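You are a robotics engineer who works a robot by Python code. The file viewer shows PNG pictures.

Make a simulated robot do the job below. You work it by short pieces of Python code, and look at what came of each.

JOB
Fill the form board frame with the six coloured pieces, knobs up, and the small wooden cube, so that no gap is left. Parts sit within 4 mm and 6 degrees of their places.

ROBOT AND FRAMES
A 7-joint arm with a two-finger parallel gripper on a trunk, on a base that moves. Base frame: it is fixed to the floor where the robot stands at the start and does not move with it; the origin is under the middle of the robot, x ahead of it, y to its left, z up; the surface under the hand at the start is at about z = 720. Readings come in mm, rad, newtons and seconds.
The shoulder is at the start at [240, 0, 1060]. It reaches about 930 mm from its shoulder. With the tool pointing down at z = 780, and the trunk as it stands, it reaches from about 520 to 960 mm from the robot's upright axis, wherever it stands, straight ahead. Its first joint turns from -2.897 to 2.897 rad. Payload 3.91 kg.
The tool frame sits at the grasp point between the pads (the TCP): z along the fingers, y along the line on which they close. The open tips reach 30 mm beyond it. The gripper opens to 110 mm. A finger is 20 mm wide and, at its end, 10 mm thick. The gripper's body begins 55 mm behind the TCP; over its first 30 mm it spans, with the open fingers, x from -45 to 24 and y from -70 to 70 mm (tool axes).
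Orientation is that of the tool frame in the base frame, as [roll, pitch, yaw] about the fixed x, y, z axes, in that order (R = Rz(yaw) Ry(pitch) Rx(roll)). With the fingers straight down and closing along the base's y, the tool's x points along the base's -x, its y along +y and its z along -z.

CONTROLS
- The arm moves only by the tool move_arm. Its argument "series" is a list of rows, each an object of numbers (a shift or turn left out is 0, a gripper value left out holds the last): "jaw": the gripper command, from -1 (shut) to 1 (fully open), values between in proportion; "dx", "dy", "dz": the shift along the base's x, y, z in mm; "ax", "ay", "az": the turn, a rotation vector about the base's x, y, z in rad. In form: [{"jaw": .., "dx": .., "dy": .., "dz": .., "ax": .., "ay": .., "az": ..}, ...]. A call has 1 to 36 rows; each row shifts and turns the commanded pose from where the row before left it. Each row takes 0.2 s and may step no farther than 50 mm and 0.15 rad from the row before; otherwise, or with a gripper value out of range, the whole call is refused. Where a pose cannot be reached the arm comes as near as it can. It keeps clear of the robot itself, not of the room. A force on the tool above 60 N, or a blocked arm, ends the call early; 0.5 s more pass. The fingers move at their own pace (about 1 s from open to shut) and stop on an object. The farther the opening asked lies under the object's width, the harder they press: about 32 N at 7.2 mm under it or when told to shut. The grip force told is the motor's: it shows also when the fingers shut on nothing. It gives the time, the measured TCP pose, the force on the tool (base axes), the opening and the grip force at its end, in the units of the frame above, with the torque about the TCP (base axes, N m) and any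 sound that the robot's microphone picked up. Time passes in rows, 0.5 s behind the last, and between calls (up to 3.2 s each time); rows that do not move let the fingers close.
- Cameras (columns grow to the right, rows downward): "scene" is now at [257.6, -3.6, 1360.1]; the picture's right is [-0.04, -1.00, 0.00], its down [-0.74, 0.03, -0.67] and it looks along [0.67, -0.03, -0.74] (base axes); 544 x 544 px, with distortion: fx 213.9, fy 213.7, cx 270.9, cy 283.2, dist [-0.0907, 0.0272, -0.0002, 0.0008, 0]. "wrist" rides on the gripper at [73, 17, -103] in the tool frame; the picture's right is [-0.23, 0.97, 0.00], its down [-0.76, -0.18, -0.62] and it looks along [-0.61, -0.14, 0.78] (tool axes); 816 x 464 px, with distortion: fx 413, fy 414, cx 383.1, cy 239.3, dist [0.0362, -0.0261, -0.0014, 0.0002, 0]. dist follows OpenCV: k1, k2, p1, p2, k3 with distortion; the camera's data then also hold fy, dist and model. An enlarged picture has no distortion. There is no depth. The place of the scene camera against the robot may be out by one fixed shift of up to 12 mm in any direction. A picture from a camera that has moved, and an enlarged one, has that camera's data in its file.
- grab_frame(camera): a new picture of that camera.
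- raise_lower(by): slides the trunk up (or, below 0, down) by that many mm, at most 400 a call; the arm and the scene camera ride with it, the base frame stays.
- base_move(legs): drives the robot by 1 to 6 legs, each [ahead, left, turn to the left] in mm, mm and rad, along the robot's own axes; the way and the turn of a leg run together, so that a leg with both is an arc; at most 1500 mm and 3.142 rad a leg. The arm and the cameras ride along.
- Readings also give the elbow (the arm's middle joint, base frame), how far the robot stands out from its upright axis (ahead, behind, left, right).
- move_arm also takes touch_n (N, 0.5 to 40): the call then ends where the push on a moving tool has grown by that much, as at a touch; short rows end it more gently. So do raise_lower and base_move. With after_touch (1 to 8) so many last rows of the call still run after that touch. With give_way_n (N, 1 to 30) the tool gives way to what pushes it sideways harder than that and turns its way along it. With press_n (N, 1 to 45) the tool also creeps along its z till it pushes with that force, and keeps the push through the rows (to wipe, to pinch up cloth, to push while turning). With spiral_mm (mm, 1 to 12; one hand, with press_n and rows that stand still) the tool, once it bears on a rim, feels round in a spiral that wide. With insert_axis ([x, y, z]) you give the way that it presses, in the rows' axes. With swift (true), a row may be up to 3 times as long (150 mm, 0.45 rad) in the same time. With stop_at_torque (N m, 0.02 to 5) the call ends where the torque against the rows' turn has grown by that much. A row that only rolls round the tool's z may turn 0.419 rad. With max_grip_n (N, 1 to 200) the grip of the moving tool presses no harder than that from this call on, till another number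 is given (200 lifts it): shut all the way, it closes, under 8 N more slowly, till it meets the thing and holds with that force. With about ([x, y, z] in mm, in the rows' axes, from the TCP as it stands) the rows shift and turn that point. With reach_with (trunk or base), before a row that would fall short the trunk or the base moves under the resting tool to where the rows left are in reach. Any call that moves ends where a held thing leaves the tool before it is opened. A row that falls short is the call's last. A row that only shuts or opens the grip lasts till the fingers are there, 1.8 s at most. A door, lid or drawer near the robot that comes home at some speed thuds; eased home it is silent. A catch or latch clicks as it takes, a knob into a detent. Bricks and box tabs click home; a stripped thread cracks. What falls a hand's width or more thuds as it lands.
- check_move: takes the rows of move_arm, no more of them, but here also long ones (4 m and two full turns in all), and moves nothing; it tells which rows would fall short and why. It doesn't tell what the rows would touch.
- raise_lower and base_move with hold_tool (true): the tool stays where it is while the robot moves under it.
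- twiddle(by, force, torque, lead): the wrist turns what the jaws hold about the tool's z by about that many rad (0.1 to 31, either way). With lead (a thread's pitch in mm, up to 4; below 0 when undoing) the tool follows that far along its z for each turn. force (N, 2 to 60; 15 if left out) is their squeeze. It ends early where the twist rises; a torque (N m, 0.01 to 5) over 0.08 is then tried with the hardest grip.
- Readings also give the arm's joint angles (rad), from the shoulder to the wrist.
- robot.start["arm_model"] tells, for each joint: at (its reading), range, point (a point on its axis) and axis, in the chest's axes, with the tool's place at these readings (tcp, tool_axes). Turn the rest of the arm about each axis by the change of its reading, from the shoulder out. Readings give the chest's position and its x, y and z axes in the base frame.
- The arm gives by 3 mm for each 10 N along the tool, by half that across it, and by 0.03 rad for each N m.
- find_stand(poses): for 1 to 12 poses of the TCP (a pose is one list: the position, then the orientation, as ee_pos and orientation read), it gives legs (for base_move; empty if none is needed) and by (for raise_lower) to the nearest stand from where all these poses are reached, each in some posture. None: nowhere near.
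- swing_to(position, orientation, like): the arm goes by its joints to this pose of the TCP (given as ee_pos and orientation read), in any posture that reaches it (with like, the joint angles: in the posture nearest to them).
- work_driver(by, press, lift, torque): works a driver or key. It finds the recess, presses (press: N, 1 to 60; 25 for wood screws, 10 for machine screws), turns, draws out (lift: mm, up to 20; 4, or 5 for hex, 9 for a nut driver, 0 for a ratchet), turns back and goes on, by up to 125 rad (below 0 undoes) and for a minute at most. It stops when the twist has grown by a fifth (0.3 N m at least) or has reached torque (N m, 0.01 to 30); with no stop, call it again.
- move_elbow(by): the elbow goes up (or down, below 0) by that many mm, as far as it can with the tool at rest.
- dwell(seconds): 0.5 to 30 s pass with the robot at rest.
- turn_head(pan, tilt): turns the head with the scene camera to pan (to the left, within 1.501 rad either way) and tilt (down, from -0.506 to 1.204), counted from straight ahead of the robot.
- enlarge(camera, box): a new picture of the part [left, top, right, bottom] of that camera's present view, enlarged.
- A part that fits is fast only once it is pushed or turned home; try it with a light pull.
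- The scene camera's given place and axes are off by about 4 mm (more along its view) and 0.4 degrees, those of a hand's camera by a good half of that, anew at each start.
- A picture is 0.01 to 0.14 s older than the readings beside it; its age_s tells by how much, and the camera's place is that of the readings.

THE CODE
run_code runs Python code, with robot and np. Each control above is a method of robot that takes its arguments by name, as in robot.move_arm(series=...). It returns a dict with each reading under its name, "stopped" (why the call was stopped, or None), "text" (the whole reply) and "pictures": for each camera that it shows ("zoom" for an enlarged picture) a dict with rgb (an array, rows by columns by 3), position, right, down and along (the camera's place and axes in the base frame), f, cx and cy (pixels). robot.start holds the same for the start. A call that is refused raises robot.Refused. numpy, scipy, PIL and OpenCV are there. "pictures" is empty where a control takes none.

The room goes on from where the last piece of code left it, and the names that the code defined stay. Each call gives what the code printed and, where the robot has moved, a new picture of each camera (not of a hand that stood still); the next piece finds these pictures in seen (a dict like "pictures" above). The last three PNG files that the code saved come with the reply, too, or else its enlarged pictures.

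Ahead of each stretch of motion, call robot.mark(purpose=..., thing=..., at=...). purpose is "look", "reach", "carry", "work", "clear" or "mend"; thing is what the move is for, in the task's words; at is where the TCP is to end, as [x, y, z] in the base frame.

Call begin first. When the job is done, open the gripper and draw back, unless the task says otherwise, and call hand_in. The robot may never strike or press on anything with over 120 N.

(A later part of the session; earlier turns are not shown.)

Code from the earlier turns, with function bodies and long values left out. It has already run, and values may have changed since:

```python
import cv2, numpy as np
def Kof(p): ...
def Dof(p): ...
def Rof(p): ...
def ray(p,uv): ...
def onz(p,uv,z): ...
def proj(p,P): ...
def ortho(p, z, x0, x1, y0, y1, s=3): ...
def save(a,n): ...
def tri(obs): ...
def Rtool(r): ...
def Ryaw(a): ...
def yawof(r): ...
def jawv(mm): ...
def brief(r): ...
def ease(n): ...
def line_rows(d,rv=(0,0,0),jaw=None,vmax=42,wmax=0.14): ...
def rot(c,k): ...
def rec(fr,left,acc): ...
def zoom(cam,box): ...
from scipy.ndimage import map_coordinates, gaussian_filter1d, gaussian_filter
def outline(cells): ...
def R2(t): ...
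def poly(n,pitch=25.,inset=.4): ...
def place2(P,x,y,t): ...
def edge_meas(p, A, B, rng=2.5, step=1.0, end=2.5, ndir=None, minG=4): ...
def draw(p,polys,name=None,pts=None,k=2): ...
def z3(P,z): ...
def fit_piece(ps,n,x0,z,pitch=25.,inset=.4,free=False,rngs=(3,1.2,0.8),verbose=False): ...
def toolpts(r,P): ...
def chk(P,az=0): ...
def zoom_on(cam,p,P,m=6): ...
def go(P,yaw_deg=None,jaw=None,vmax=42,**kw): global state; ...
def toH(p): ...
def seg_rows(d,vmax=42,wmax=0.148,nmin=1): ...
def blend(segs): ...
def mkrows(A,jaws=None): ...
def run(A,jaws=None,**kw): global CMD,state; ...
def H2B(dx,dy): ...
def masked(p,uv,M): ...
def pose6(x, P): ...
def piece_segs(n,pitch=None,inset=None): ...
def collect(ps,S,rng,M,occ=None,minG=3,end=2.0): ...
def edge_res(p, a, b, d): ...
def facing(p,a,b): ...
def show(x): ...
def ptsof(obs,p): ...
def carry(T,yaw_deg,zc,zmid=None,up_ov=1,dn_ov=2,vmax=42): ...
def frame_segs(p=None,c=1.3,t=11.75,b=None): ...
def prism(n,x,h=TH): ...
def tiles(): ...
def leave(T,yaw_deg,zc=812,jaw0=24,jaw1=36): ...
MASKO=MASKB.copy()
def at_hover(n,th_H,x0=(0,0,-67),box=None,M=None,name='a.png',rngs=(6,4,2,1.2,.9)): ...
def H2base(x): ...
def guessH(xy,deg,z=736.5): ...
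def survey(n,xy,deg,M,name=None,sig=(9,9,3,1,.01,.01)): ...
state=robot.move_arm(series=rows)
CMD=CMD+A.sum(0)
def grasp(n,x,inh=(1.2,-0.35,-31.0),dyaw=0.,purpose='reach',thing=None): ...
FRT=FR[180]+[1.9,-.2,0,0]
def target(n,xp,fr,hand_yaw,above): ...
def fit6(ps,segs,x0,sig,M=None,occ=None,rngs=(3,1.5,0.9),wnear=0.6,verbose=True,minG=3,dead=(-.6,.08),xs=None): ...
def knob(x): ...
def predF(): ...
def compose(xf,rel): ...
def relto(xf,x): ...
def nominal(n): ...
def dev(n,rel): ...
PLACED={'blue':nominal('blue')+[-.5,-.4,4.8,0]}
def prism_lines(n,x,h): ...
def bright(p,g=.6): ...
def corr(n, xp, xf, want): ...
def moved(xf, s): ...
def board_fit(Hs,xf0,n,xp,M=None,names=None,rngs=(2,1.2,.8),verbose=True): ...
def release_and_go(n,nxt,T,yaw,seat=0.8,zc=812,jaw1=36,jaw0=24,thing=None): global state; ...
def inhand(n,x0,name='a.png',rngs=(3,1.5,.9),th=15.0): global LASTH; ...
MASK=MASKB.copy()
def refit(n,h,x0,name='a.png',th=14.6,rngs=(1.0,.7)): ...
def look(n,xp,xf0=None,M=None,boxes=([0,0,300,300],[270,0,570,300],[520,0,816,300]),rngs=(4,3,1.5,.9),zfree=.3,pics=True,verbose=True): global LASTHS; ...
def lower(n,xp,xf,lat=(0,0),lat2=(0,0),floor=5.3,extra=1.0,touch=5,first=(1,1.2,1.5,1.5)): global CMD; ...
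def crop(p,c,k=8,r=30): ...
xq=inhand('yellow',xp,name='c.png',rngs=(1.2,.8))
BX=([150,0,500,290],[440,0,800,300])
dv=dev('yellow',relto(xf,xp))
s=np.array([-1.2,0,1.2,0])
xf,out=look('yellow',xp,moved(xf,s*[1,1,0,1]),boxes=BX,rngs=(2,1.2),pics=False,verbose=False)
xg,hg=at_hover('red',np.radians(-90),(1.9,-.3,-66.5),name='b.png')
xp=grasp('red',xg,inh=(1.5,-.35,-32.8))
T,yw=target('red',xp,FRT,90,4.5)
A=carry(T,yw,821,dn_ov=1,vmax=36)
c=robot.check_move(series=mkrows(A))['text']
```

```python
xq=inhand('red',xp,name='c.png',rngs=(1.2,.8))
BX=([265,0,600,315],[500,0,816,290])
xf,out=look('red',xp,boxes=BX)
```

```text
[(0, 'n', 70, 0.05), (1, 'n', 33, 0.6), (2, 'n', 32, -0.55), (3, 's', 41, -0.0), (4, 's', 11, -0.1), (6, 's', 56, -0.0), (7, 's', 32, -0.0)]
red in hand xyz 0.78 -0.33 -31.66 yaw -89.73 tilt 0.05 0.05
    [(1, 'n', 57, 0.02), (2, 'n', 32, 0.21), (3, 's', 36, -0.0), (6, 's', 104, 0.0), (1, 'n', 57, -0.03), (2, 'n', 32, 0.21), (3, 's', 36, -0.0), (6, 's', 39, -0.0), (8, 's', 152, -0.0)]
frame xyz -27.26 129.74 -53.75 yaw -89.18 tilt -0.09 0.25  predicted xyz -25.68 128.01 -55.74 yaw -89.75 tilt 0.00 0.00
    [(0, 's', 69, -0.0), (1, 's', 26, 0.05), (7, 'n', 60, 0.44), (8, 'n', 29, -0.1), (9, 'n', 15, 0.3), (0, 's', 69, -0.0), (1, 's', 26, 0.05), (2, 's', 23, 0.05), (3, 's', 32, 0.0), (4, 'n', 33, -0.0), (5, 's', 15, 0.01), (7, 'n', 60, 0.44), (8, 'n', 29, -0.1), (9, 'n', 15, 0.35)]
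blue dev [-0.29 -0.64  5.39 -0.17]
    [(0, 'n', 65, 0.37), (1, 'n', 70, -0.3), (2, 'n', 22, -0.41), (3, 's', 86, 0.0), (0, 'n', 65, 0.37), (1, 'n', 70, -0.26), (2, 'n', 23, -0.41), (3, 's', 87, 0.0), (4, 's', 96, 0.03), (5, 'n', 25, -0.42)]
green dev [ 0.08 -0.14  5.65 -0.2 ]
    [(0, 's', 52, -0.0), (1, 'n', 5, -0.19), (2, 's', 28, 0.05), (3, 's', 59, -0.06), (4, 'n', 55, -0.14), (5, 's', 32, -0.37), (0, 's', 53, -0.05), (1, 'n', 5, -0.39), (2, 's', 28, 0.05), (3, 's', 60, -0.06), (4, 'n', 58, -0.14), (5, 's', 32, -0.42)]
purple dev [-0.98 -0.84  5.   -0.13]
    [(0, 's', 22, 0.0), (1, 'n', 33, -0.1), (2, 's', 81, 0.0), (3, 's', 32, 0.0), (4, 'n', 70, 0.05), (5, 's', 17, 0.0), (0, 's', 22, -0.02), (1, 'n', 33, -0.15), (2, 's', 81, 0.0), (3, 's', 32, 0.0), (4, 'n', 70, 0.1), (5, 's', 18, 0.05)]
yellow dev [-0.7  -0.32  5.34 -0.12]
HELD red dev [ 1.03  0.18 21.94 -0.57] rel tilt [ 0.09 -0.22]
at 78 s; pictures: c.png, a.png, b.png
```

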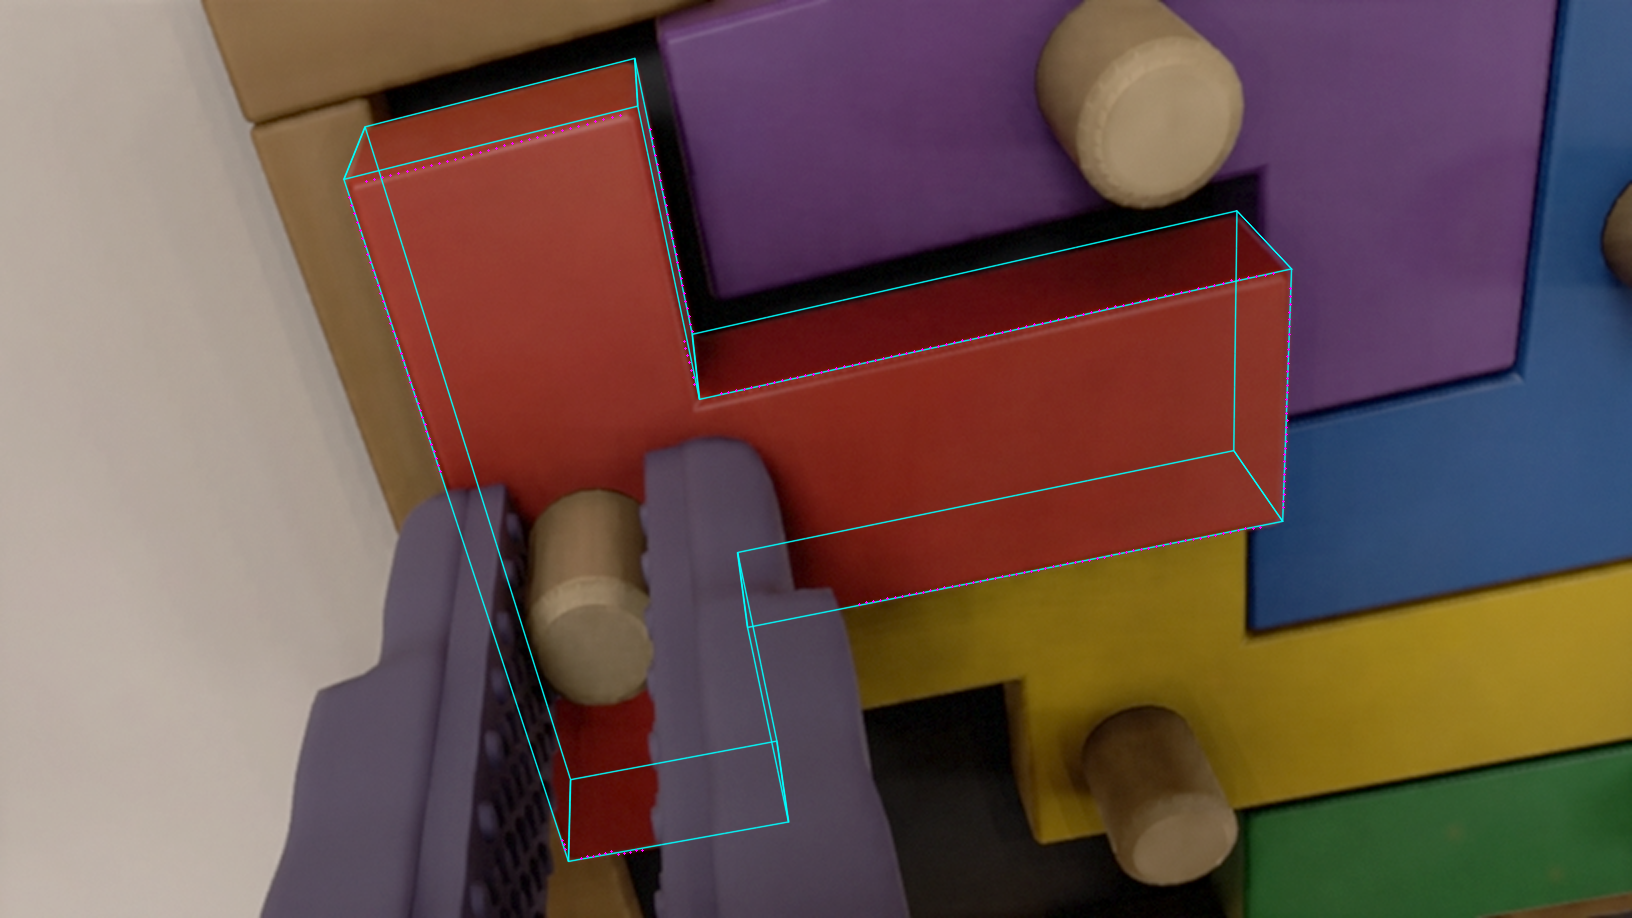

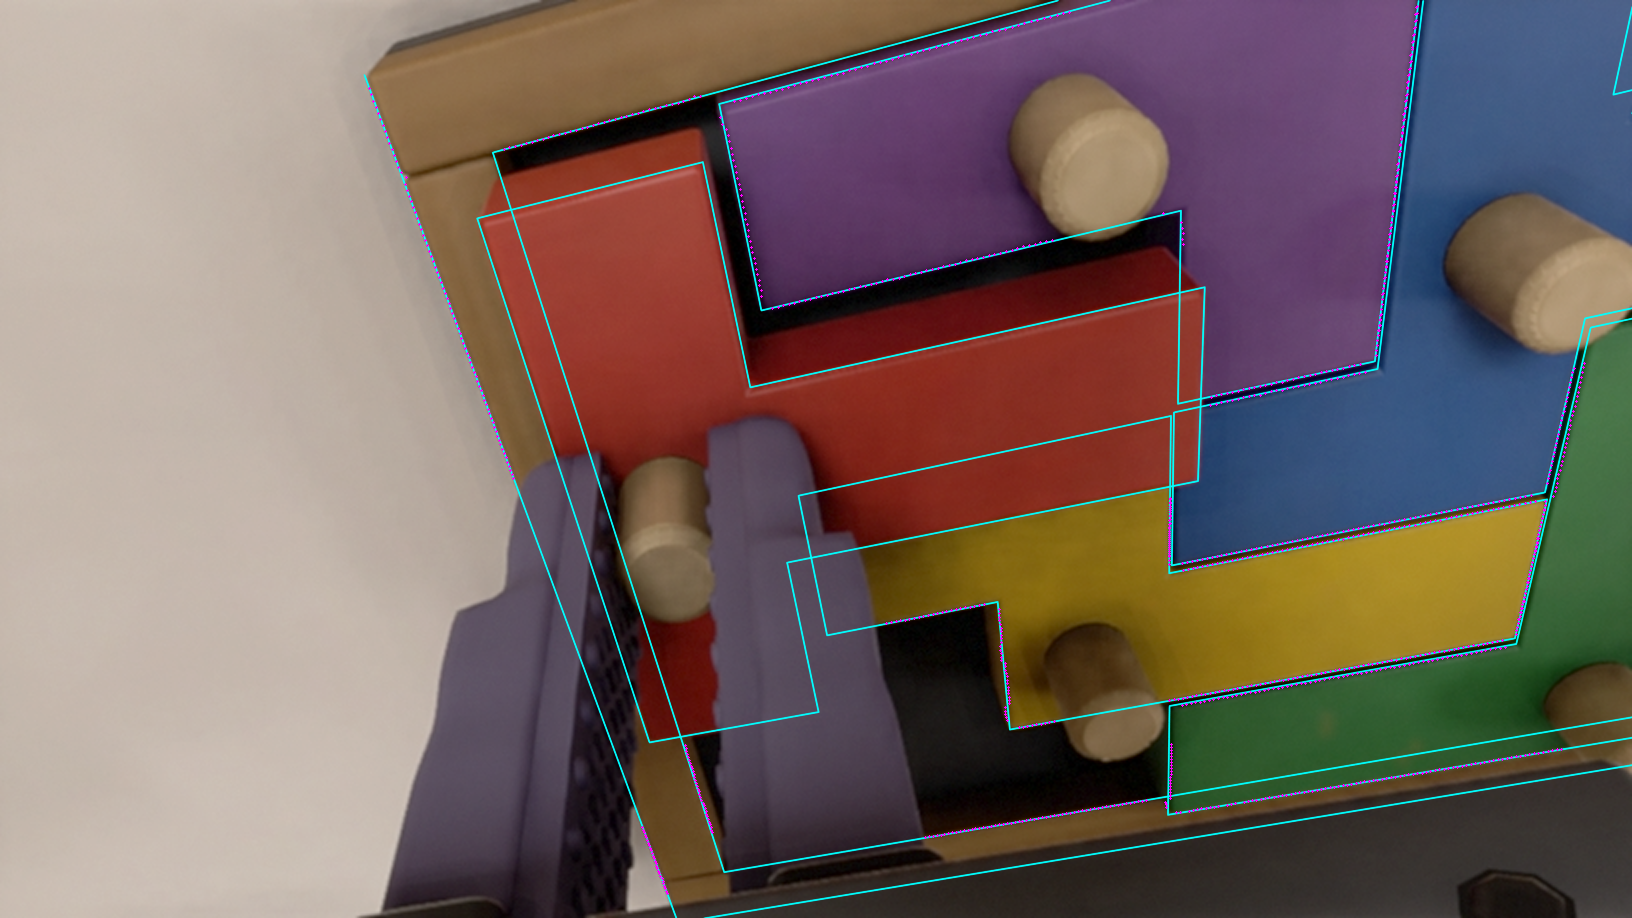

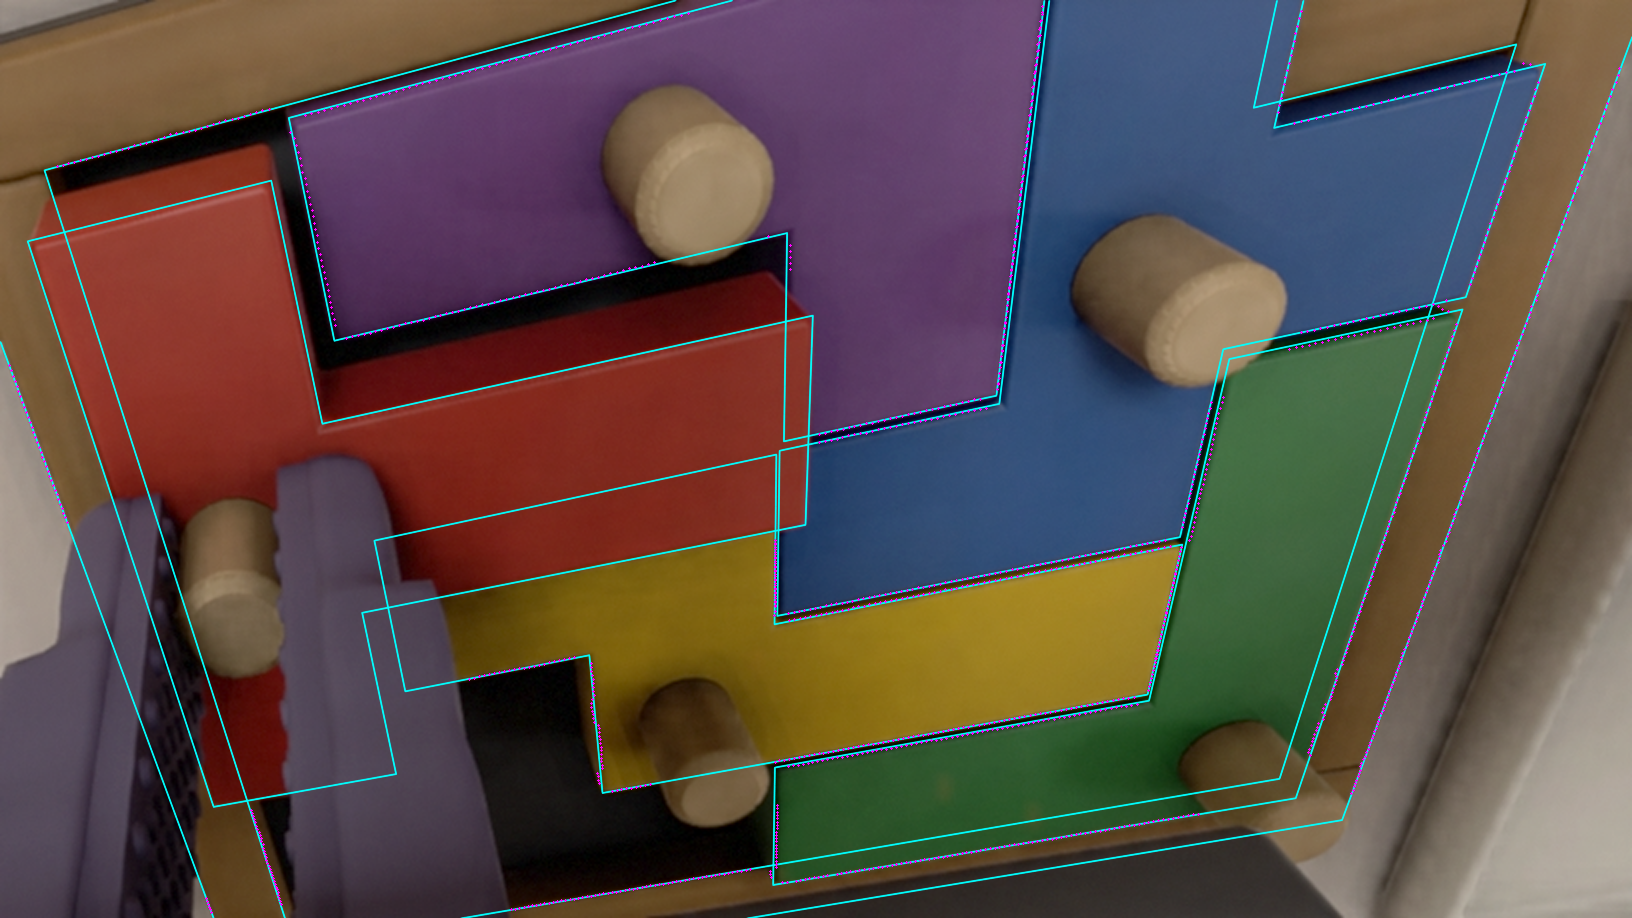

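```python
PLACED.update(out)
xp=(xp+xq)/2
s,dv=corr('red',xp,xf,(-.2,-.3,-.03)); s[2]=-0.3
robot.mark(purpose='carry',thing='red piece',at=(CMD[:3]+s[:3]+[0,0,-16]).tolist())
run([s*.6,s*.4])
xf,out=look('red',xp,moved(xf,s),boxes=BX,rngs=(2,1.2),pics=False,verbose=False)
dv=dev('red',relto(xf,xp)); e=np.array([-.2,-.3])-dv[:2]
if abs(e[0])<.8 and abs(e[1])<.6 and abs(dv[3])<.35:
    xf0,c0=lower('red',xp,xf,lat=e*.7,floor=5.3,extra=.8)
    xf,out=look('red',xp,xf0,boxes=BX,rngs=(3,2,1.2),pics=False,verbose=False)
```

```text
dev [ 1.01  0.18 21.98 -0.56] step [-1.22 -0.49] 0.53
t 79.3 pos [997.2, -99.6, 793.8] yaw 89.82 deg ori [3.141, 0.0, -1.574] F [0.2, -0.4, -0.5] T [-0.01, 0.04, -0.02] gap 11.9 grip 31.6 stop None
   q [0.405, 1.433, -1.545, 1.131, 1.436, -1.536, -0.833] elbow [705.6, -314.3, 1013.7] base [125.2, -212.4, 0.009] trunk [-579.0, 103.0]
   CMD [995.57 -99.62 793.38] 90.28 rows 2
   ["joints allow a turn about the tool's z of: [3.84, -2.094]"]
frame xyz -25.17 129.05 -54.21 yaw -89.68 tilt -0.10 0.26  predicted xyz -25.58 128.78 -53.45 yaw -89.71 tilt -0.09 0.25
blue dev [-0.2  -0.72  5.52 -0.18]
green dev [ 0.15 -1.07  5.68 -0.26]
purple dev [-1.15 -0.68  4.67 -0.19]
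yellow dev [-0.65 -0.36  5.41 -0.12]
HELD red dev [ 0.09 -0.77 22.4  -0.06] rel tilt [ 0.13 -0.22]
t 82.0 pos [995.4, -99.6, 776.1] yaw 89.82 deg ori [3.141, 0.0, -1.574] F [0.1, -0.8, 0.0] T [0.0, -0.02, -0.01] gap 11.9 grip 32.0 stop None
   q [0.401, 1.417, -1.573, 1.119, 1.433, -1.503, -0.836] elbow [707.7, -311.7, 1011.4] base [125.2, -212.4, 0.009] trunk [-579.0, 103.0]
   CMD [995.37 -99.29 775.48] 90.28 rows 13
   ["joints allow a turn about the tool's z of: [3.84, -2.094]"]
frame xyz -25.47 128.81 -36.75 yaw -89.64 tilt -0.08 0.27  predicted xyz -25.50 128.85 -37.11 yaw -89.68 tilt -0.10 0.26
blue dev [-0.07 -0.83  5.64 -0.3 ]
green dev [ 0.1  -1.14  5.65 -0.27]
purple dev [-1.   -0.74  4.96 -0.06]
yellow dev [-0.57 -0.51  5.49 -0.18]
HELD red dev [-0.17 -0.49  4.99 -0.1 ] rel tilt [ 0.11 -0.23]
at 82 s; pictures: scene, wrist, a.png
```

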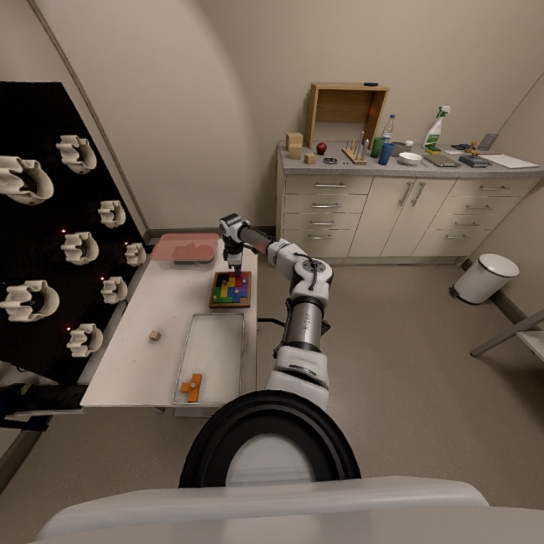

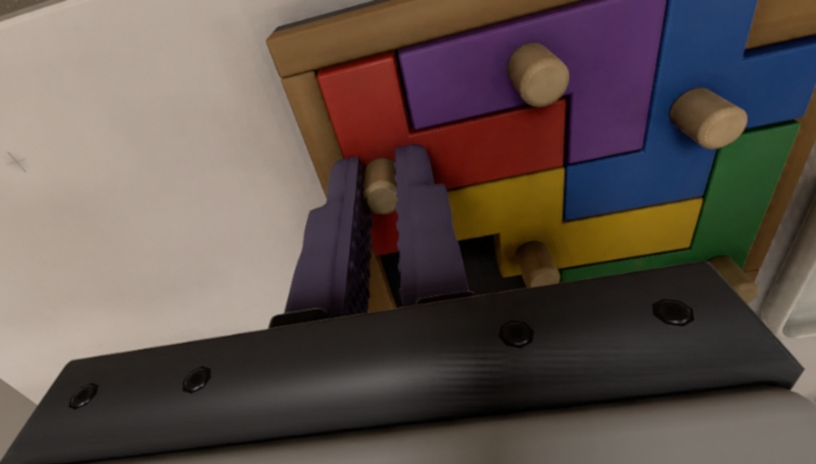

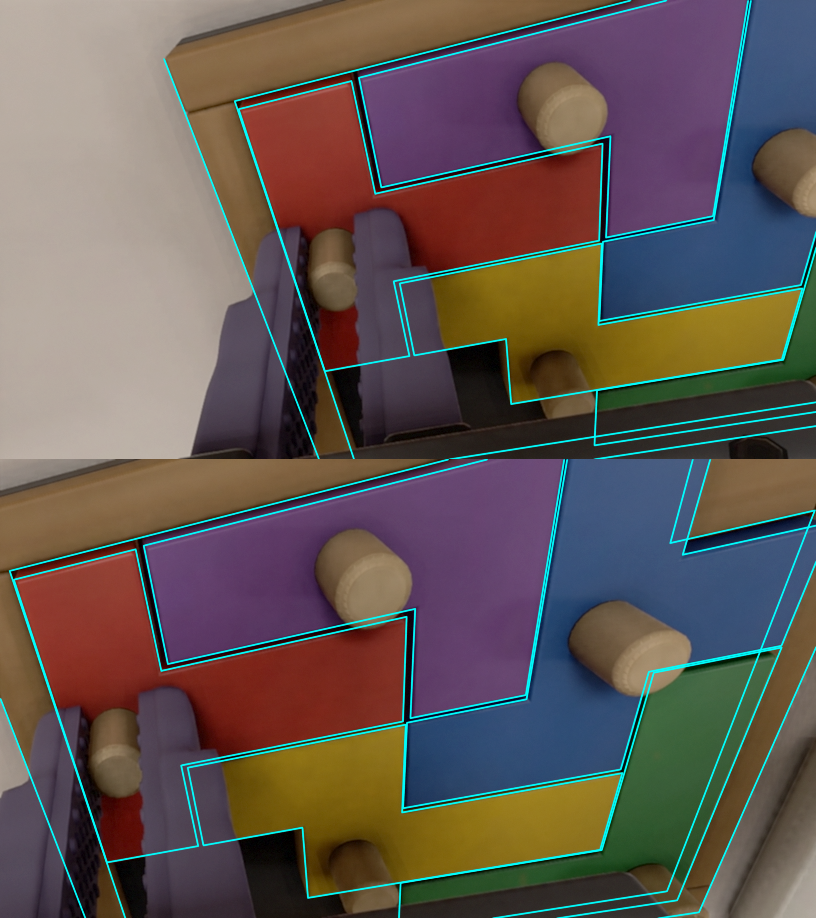

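```python
for k in ('yellow','purple'): PLACED[k]=(PLACED[k]+out[k])/2
PLACED['red']=relto(xf,xp)+[0,-.3,0,0]; PLACED['red'][2]=5.3
robot.mark(purpose='clear',thing='red piece',at=(CMD[:3]+[0,0,35]).tolist())
run([[0,-.4,0,0],[0,0,0,0]],{1:24})
T=[559.5,0.5,803]
A=carry(T,179.4,812,up_ov=1,dn_ov=3)
c=robot.check_move(series=mkrows(A))['text']; print(len(A),c)
if c.startswith('every'):
    robot.mark(purpose='reach',thing='orange piece',at=T); run(A,{3:36})
    xg,hg=at_hover('orange',np.radians(180),(1.9,-.3,-66.5),name='b.png')
```

```text
t 82.9 pos [995.3, -99.6, 775.7] yaw 89.82 deg ori [3.141, 0.0, -1.574] F [1.2, 0.4, 1.3] T [-0.01, 0.02, -0.04] gap 23.6 grip 0.1 stop None
   q [0.401, 1.415, -1.573, 1.119, 1.433, -1.503, -0.836] elbow [703.3, -314.4, 1009.0] base [125.2, -212.4, 0.009] trunk [-579.0, 103.0]
   CMD [995.37 -99.69 775.48] 90.28 rows 2
   ["joints allow a turn about the tool's z of: [3.84, -2.094]"]
14 every row is in reach
t 86.2 pos [562.3, 1.1, 804.1] yaw 179.14 deg ori [3.138, 0.0, -0.015] F [0.6, 0.1, -0.2] T [0.01, -0.02, 0.0] gap 35.2 grip 0.1 stop None
   q [0.454, 1.438, -1.731, 2.496, 1.365, -1.583, -1.063] elbow [699.4, -328.0, 1011.2] base [125.2, -212.4, 0.009] trunk [-579.0, 103.0]
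   CMD [559.5   0.5 803. ] 179.40 rows 14
   ["joints allow a turn about the tool's z of: [4.189, -1.92]"]
    [(0, 'n', 106, -0.01), (1, 'n', 32, -0.45), (2, 's', 33, 0.09), (3, 'n', 33, -0.23), (4, 's', 20, -0.37), (5, 's', 19, -0.69), (6, 's', 33, 0.05), (7, 's', 32, 0.08)]
orange xyz 3.00 1.04 -64.71 yaw 180.07 tilt 0.02 -0.04
at 86 s; pictures: scene, wrist, b.png
```

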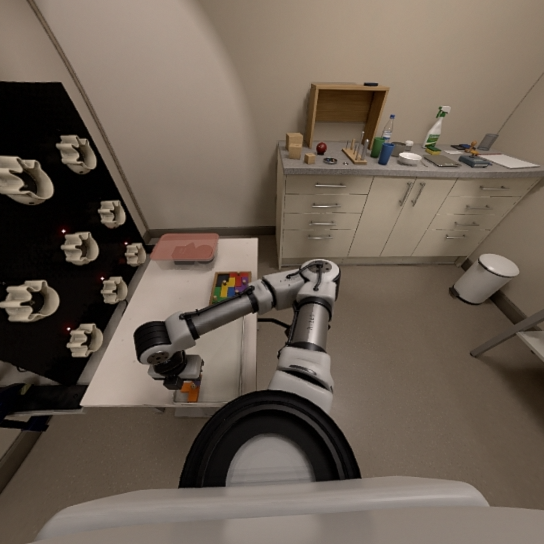

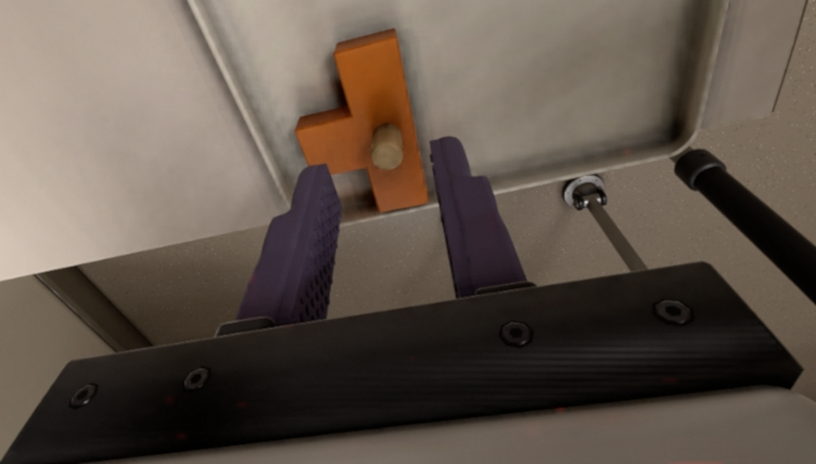

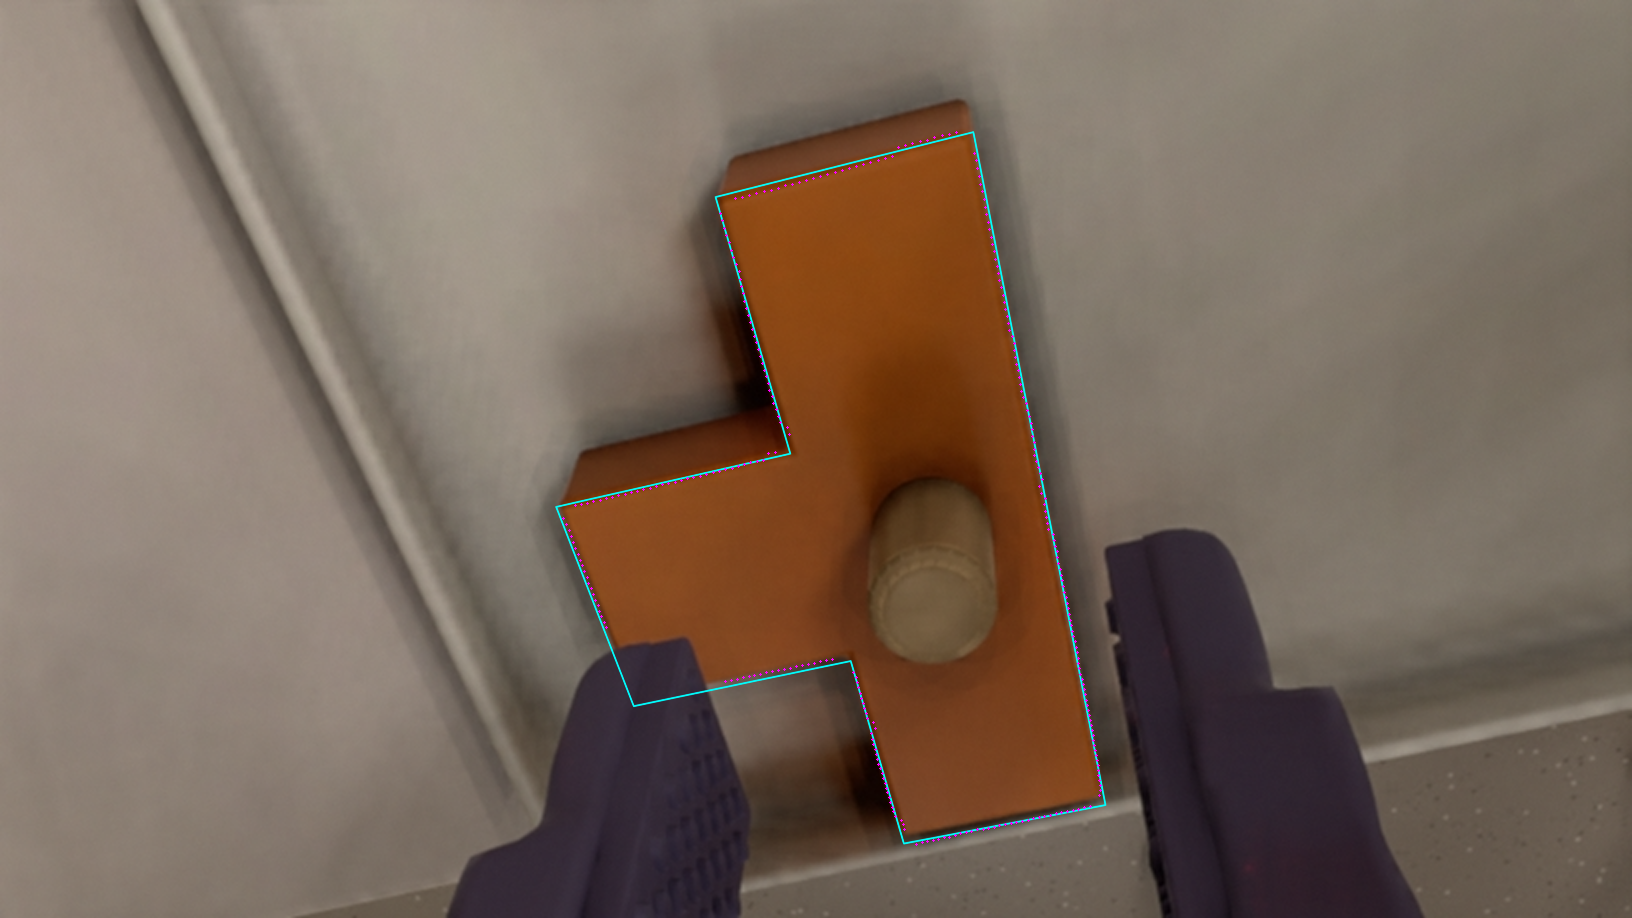

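```python
def chroma(p):
    q=dict(p); f=gaussian_filter(p['rgb'].astype(float),(0.8,0.8,0))
    q['_f']=(f-f.mean(2,keepdims=True))*2.0; return q
hc=chroma(hg)
xg,S,o=fit6([hc],piece_segs('orange'),[3.3,1,-66,np.pi,0,0],[9,9,3,1,.004,.004],MASKO,rngs=(2,1.2,.9),dead=(-.6,.5)); print(show(xg))
draw(hc,list(S),'b.png',ptsof(o,hc))
```

```text
[(0, 'n', 106, 0.21), (1, 'n', 32, 0.17), (2, 's', 33, 0.05), (3, 'n', 33, 0.16), (4, 's', 21, -0.04), (5, 's', 19, -0.01), (6, 's', 33, -0.0), (7, 's', 32, 0.05)]
xyz 3.44 0.63 -67.07 yaw 180.01 tilt 0.03 -0.03
at 86 s; pictures: b.png
```

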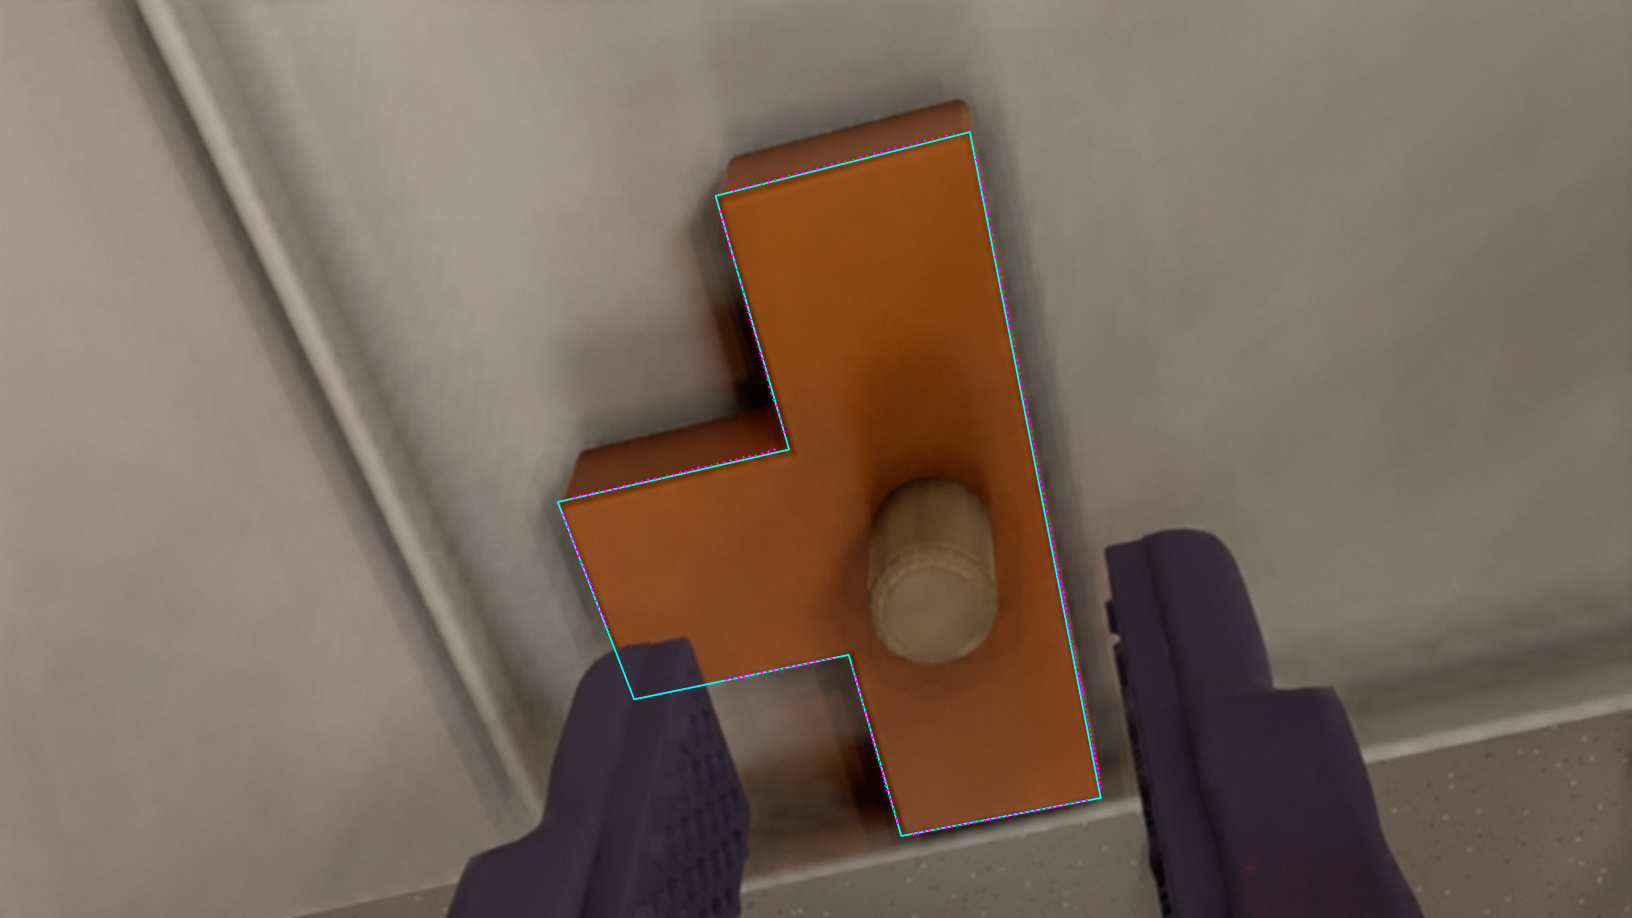

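```python
xp=grasp('orange',xg,inh=(1.5,-.35,-33))
hc=chroma(LASTH)
xq,S,o=fit6([hc],piece_segs('orange'),[1.5,-.35,-33,xp[3],0,0],[9,.15,3,1,.004,.004],MASK,rngs=(2,1.2,.9),dead=(-.1,.3)); print(show(xq))
draw(bright(hc,.75),prism_lines('orange',xq,15),'b.png',ptsof(o,hc))
```

```text
t 88.1 pos [559.9, -0.1, 769.3] yaw 179.20 deg ori [3.138, 0.0, -0.014] F [-0.1, -0.5, 0.5] T [0.04, 0.01, 0.07] gap 11.4 grip 31.7 stop None
   q [0.463, 1.403, -1.84, 2.478, 1.257, -1.545, -1.075] elbow [698.4, -333.4, 995.6] base [125.2, -212.4, 0.009] trunk [-579.0, 103.0]
   CMD [557.55  -0.46 768.93] 179.40 rows 5
   ["joints allow a turn about the tool's z of: [4.189, -1.92]"]
    [(0, 'n', 37, 0.04), (1, 'n', 32, 0.14), (2, 's', 33, 0.01), (3, 'n', 33, -0.67), (4, 's', 32, 0.0), (7, 's', 11, -0.03)]
orange in hand xyz 2.23 -0.35 -32.13 yaw 180.24 tilt -0.02 0.01
    [(0, 'n', 37, 0.3), (1, 'n', 32, 0.2), (2, 's', 33, 0.05), (3, 'n', 33, 0.3), (4, 's', 32, 0.0), (7, 's', 11, 0.05)]
xyz 2.34 -0.32 -32.17 yaw 180.12 tilt 0.02 -0.03
at 88 s; pictures: scene, wrist, a.png, b.png
```

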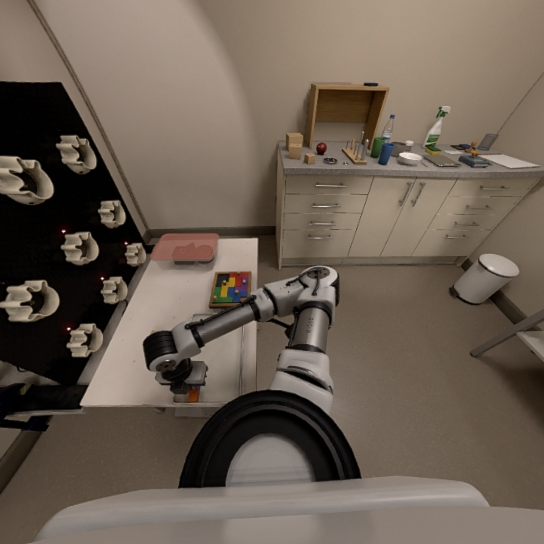

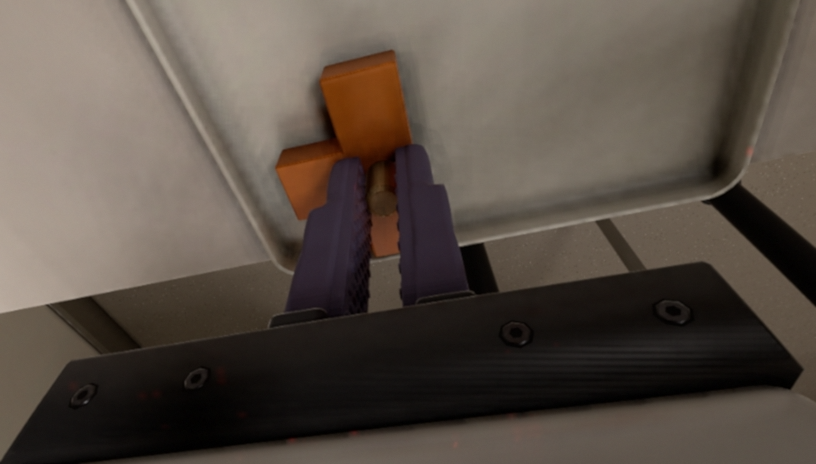

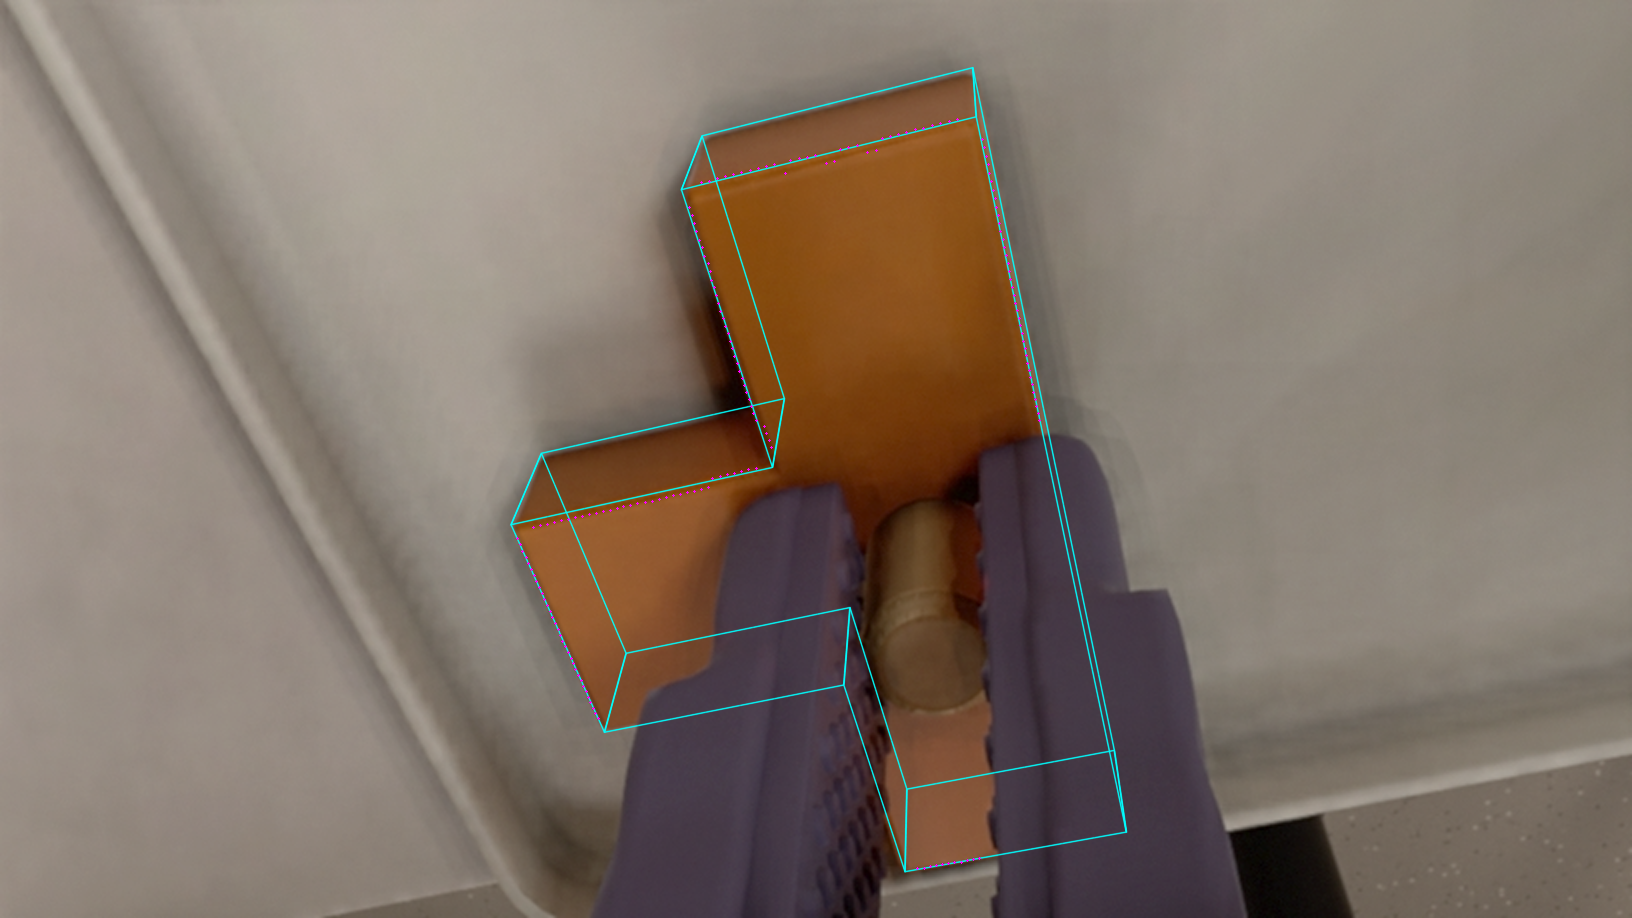

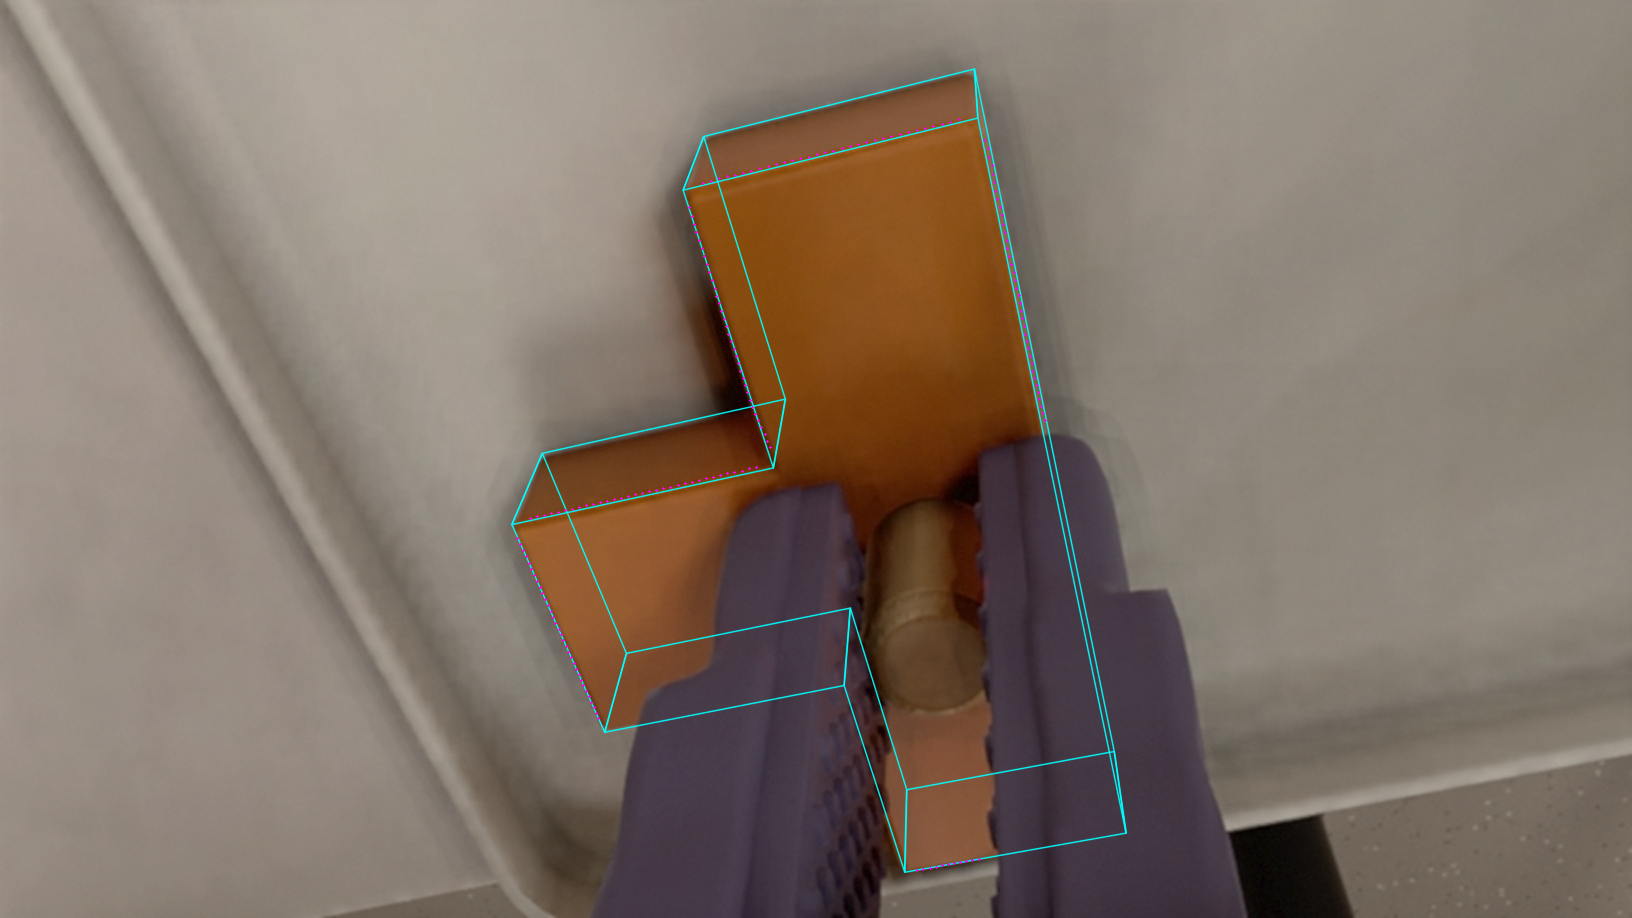

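```python
xp=(xp+xq)/2
T,yw=target('orange',xp,FRT,0,4.5); T[0]-=1.8; T[1]+=.3; yw+=.5; print(T,yw)
A=carry(T,yw,821,dn_ov=1,vmax=36)
c=robot.check_move(series=mkrows(A))['text']; print(len(A),c)
if c.startswith('every'):
    robot.mark(purpose='carry',thing='orange piece',at=T); run(A)
```

```text
[969.856744845659, -22.10849412806795, 794.0879904895041] 0.3302327544234913
28 every row is in reach
t 94.2 pos [971.4, -22.2, 794.4] yaw -0.09 deg ori [3.137, 0.002, 3.14] F [-0.4, 1.2, -0.2] T [-0.01, -0.03, 0.03] gap 11.4 grip 31.5 stop None
   q [0.297, 1.375, -1.47, 1.173, 1.353, -1.581, 0.874] elbow [711.0, -276.9, 999.7] base [125.2, -212.4, 0.009] trunk [-579.0, 103.0]
   CMD [969.86 -22.11 794.09] 0.33 rows 28
   ["joints allow a turn about the tool's z of: [2.094, -3.84]"]
at 94 s; pictures: scene, wrist
```

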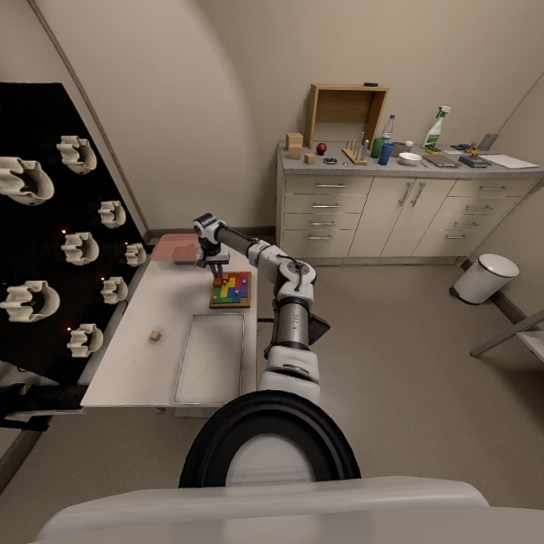

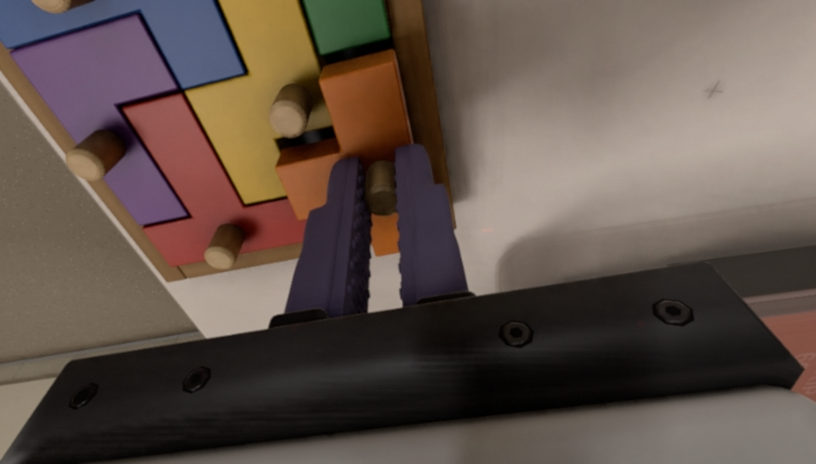

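```python
xq=inhand('orange',xp,name='c.png',rngs=(1.2,.8))
BX=([200,0,520,275],[0,0,330,295])
xf,out=look('orange',xp,boxes=BX)
```

```text
[(0, 'n', 37, 0.64), (1, 'n', 32, -0.12), (2, 's', 33, 0.01), (3, 'n', 33, -0.02), (4, 's', 32, -0.01), (7, 's', 11, -0.0)]
orange in hand xyz 2.07 -0.34 -32.05 yaw 180.13 tilt 0.00 -0.00
    [(1, 's', 16, 0.13), (6, 's', 50, 0.05), (7, 's', 48, 0.05), (8, 's', 125, 0.0), (1, 's', 14, 0.08), (6, 's', 165, -0.0), (7, 's', 85, -0.0), (8, 's', 125, 0.0)]
frame xyz -102.88 -105.38 -54.34 yaw 0.27 tilt 0.04 0.19  predicted xyz -100.09 -103.67 -56.15 yaw -0.32 tilt 0.00 0.00
    [(0, 'n', 31, -0.56), (7, 's', 9, -0.04), (8, 's', 33, 0.0), (9, 's', 32, 0.05), (0, 'n', 31, -0.52), (6, 's', 19, 0.07), (7, 's', 70, -0.01), (8, 's', 33, -0.05), (9, 's', 32, 0.05)]
blue dev [-0.8   0.05  5.5  -0.15]
    [(1, 's', 21, -0.0), (2, 's', 32, 0.0), (3, 'n', 14, 0.5), (1, 's', 21, 0.05), (2, 's', 32, 0.0), (3, 'n', 14, 0.5)]
green dev [-0.52 -0.54  5.67 -0.18]
    [(0, 'n', 70, -0.49), (1, 's', 33, -0.04), (2, 'n', 32, -0.53), (3, 'n', 9, 0.49), (4, 's', 19, 0.07), (5, 's', 32, 0.1), (0, 'n', 70, -0.44), (1, 's', 33, -0.04), (2, 'n', 32, -0.48), (3, 'n', 69, 0.52), (4, 's', 82, -0.03), (5, 's', 32, 0.05)]
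purple dev [-1.09 -0.47  5.21  0.14]
    [(0, 'n', 4, -0.41), (1, 's', 14, -0.05), (2, 'n', 29, -0.01), (4, 's', 30, 0.01), (5, 'n', 33, -0.35), (6, 's', 69, 0.01), (7, 's', 25, 0.04), (0, 'n', 4, -0.41), (1, 's', 14, -0.08), (2, 'n', 30, -0.03), (4, 's', 31, 0.01), (5, 'n', 33, -0.35), (6, 's', 69, 0.01), (7, 's', 25, -0.01)]
yellow dev [-0.95  0.09  5.41 -0.07]
    [(0, 's', 70, 0.03), (1, 'n', 33, -0.37), (2, 's', 32, 0.01), (3, 's', 63, -0.0), (5, 'n', 26, -0.31), (6, 'n', 70, -0.54), (7, 'n', 32, -0.44), (0, 's', 70, -0.02), (1, 'n', 33, -0.37), (2, 's', 32, 0.01), (3, 's', 63, -0.05), (5, 'n', 25, -0.26), (6, 'n', 70, -0.52), (7, 'n', 32, -0.39)]
red dev [-0.49 -0.23  5.2  -0.14]
HELD orange dev [ 1.99  0.96 22.47 -0.09] rel tilt [-0.03 -0.2 ]
at 94 s; pictures: c.png, a.png, b.png
```

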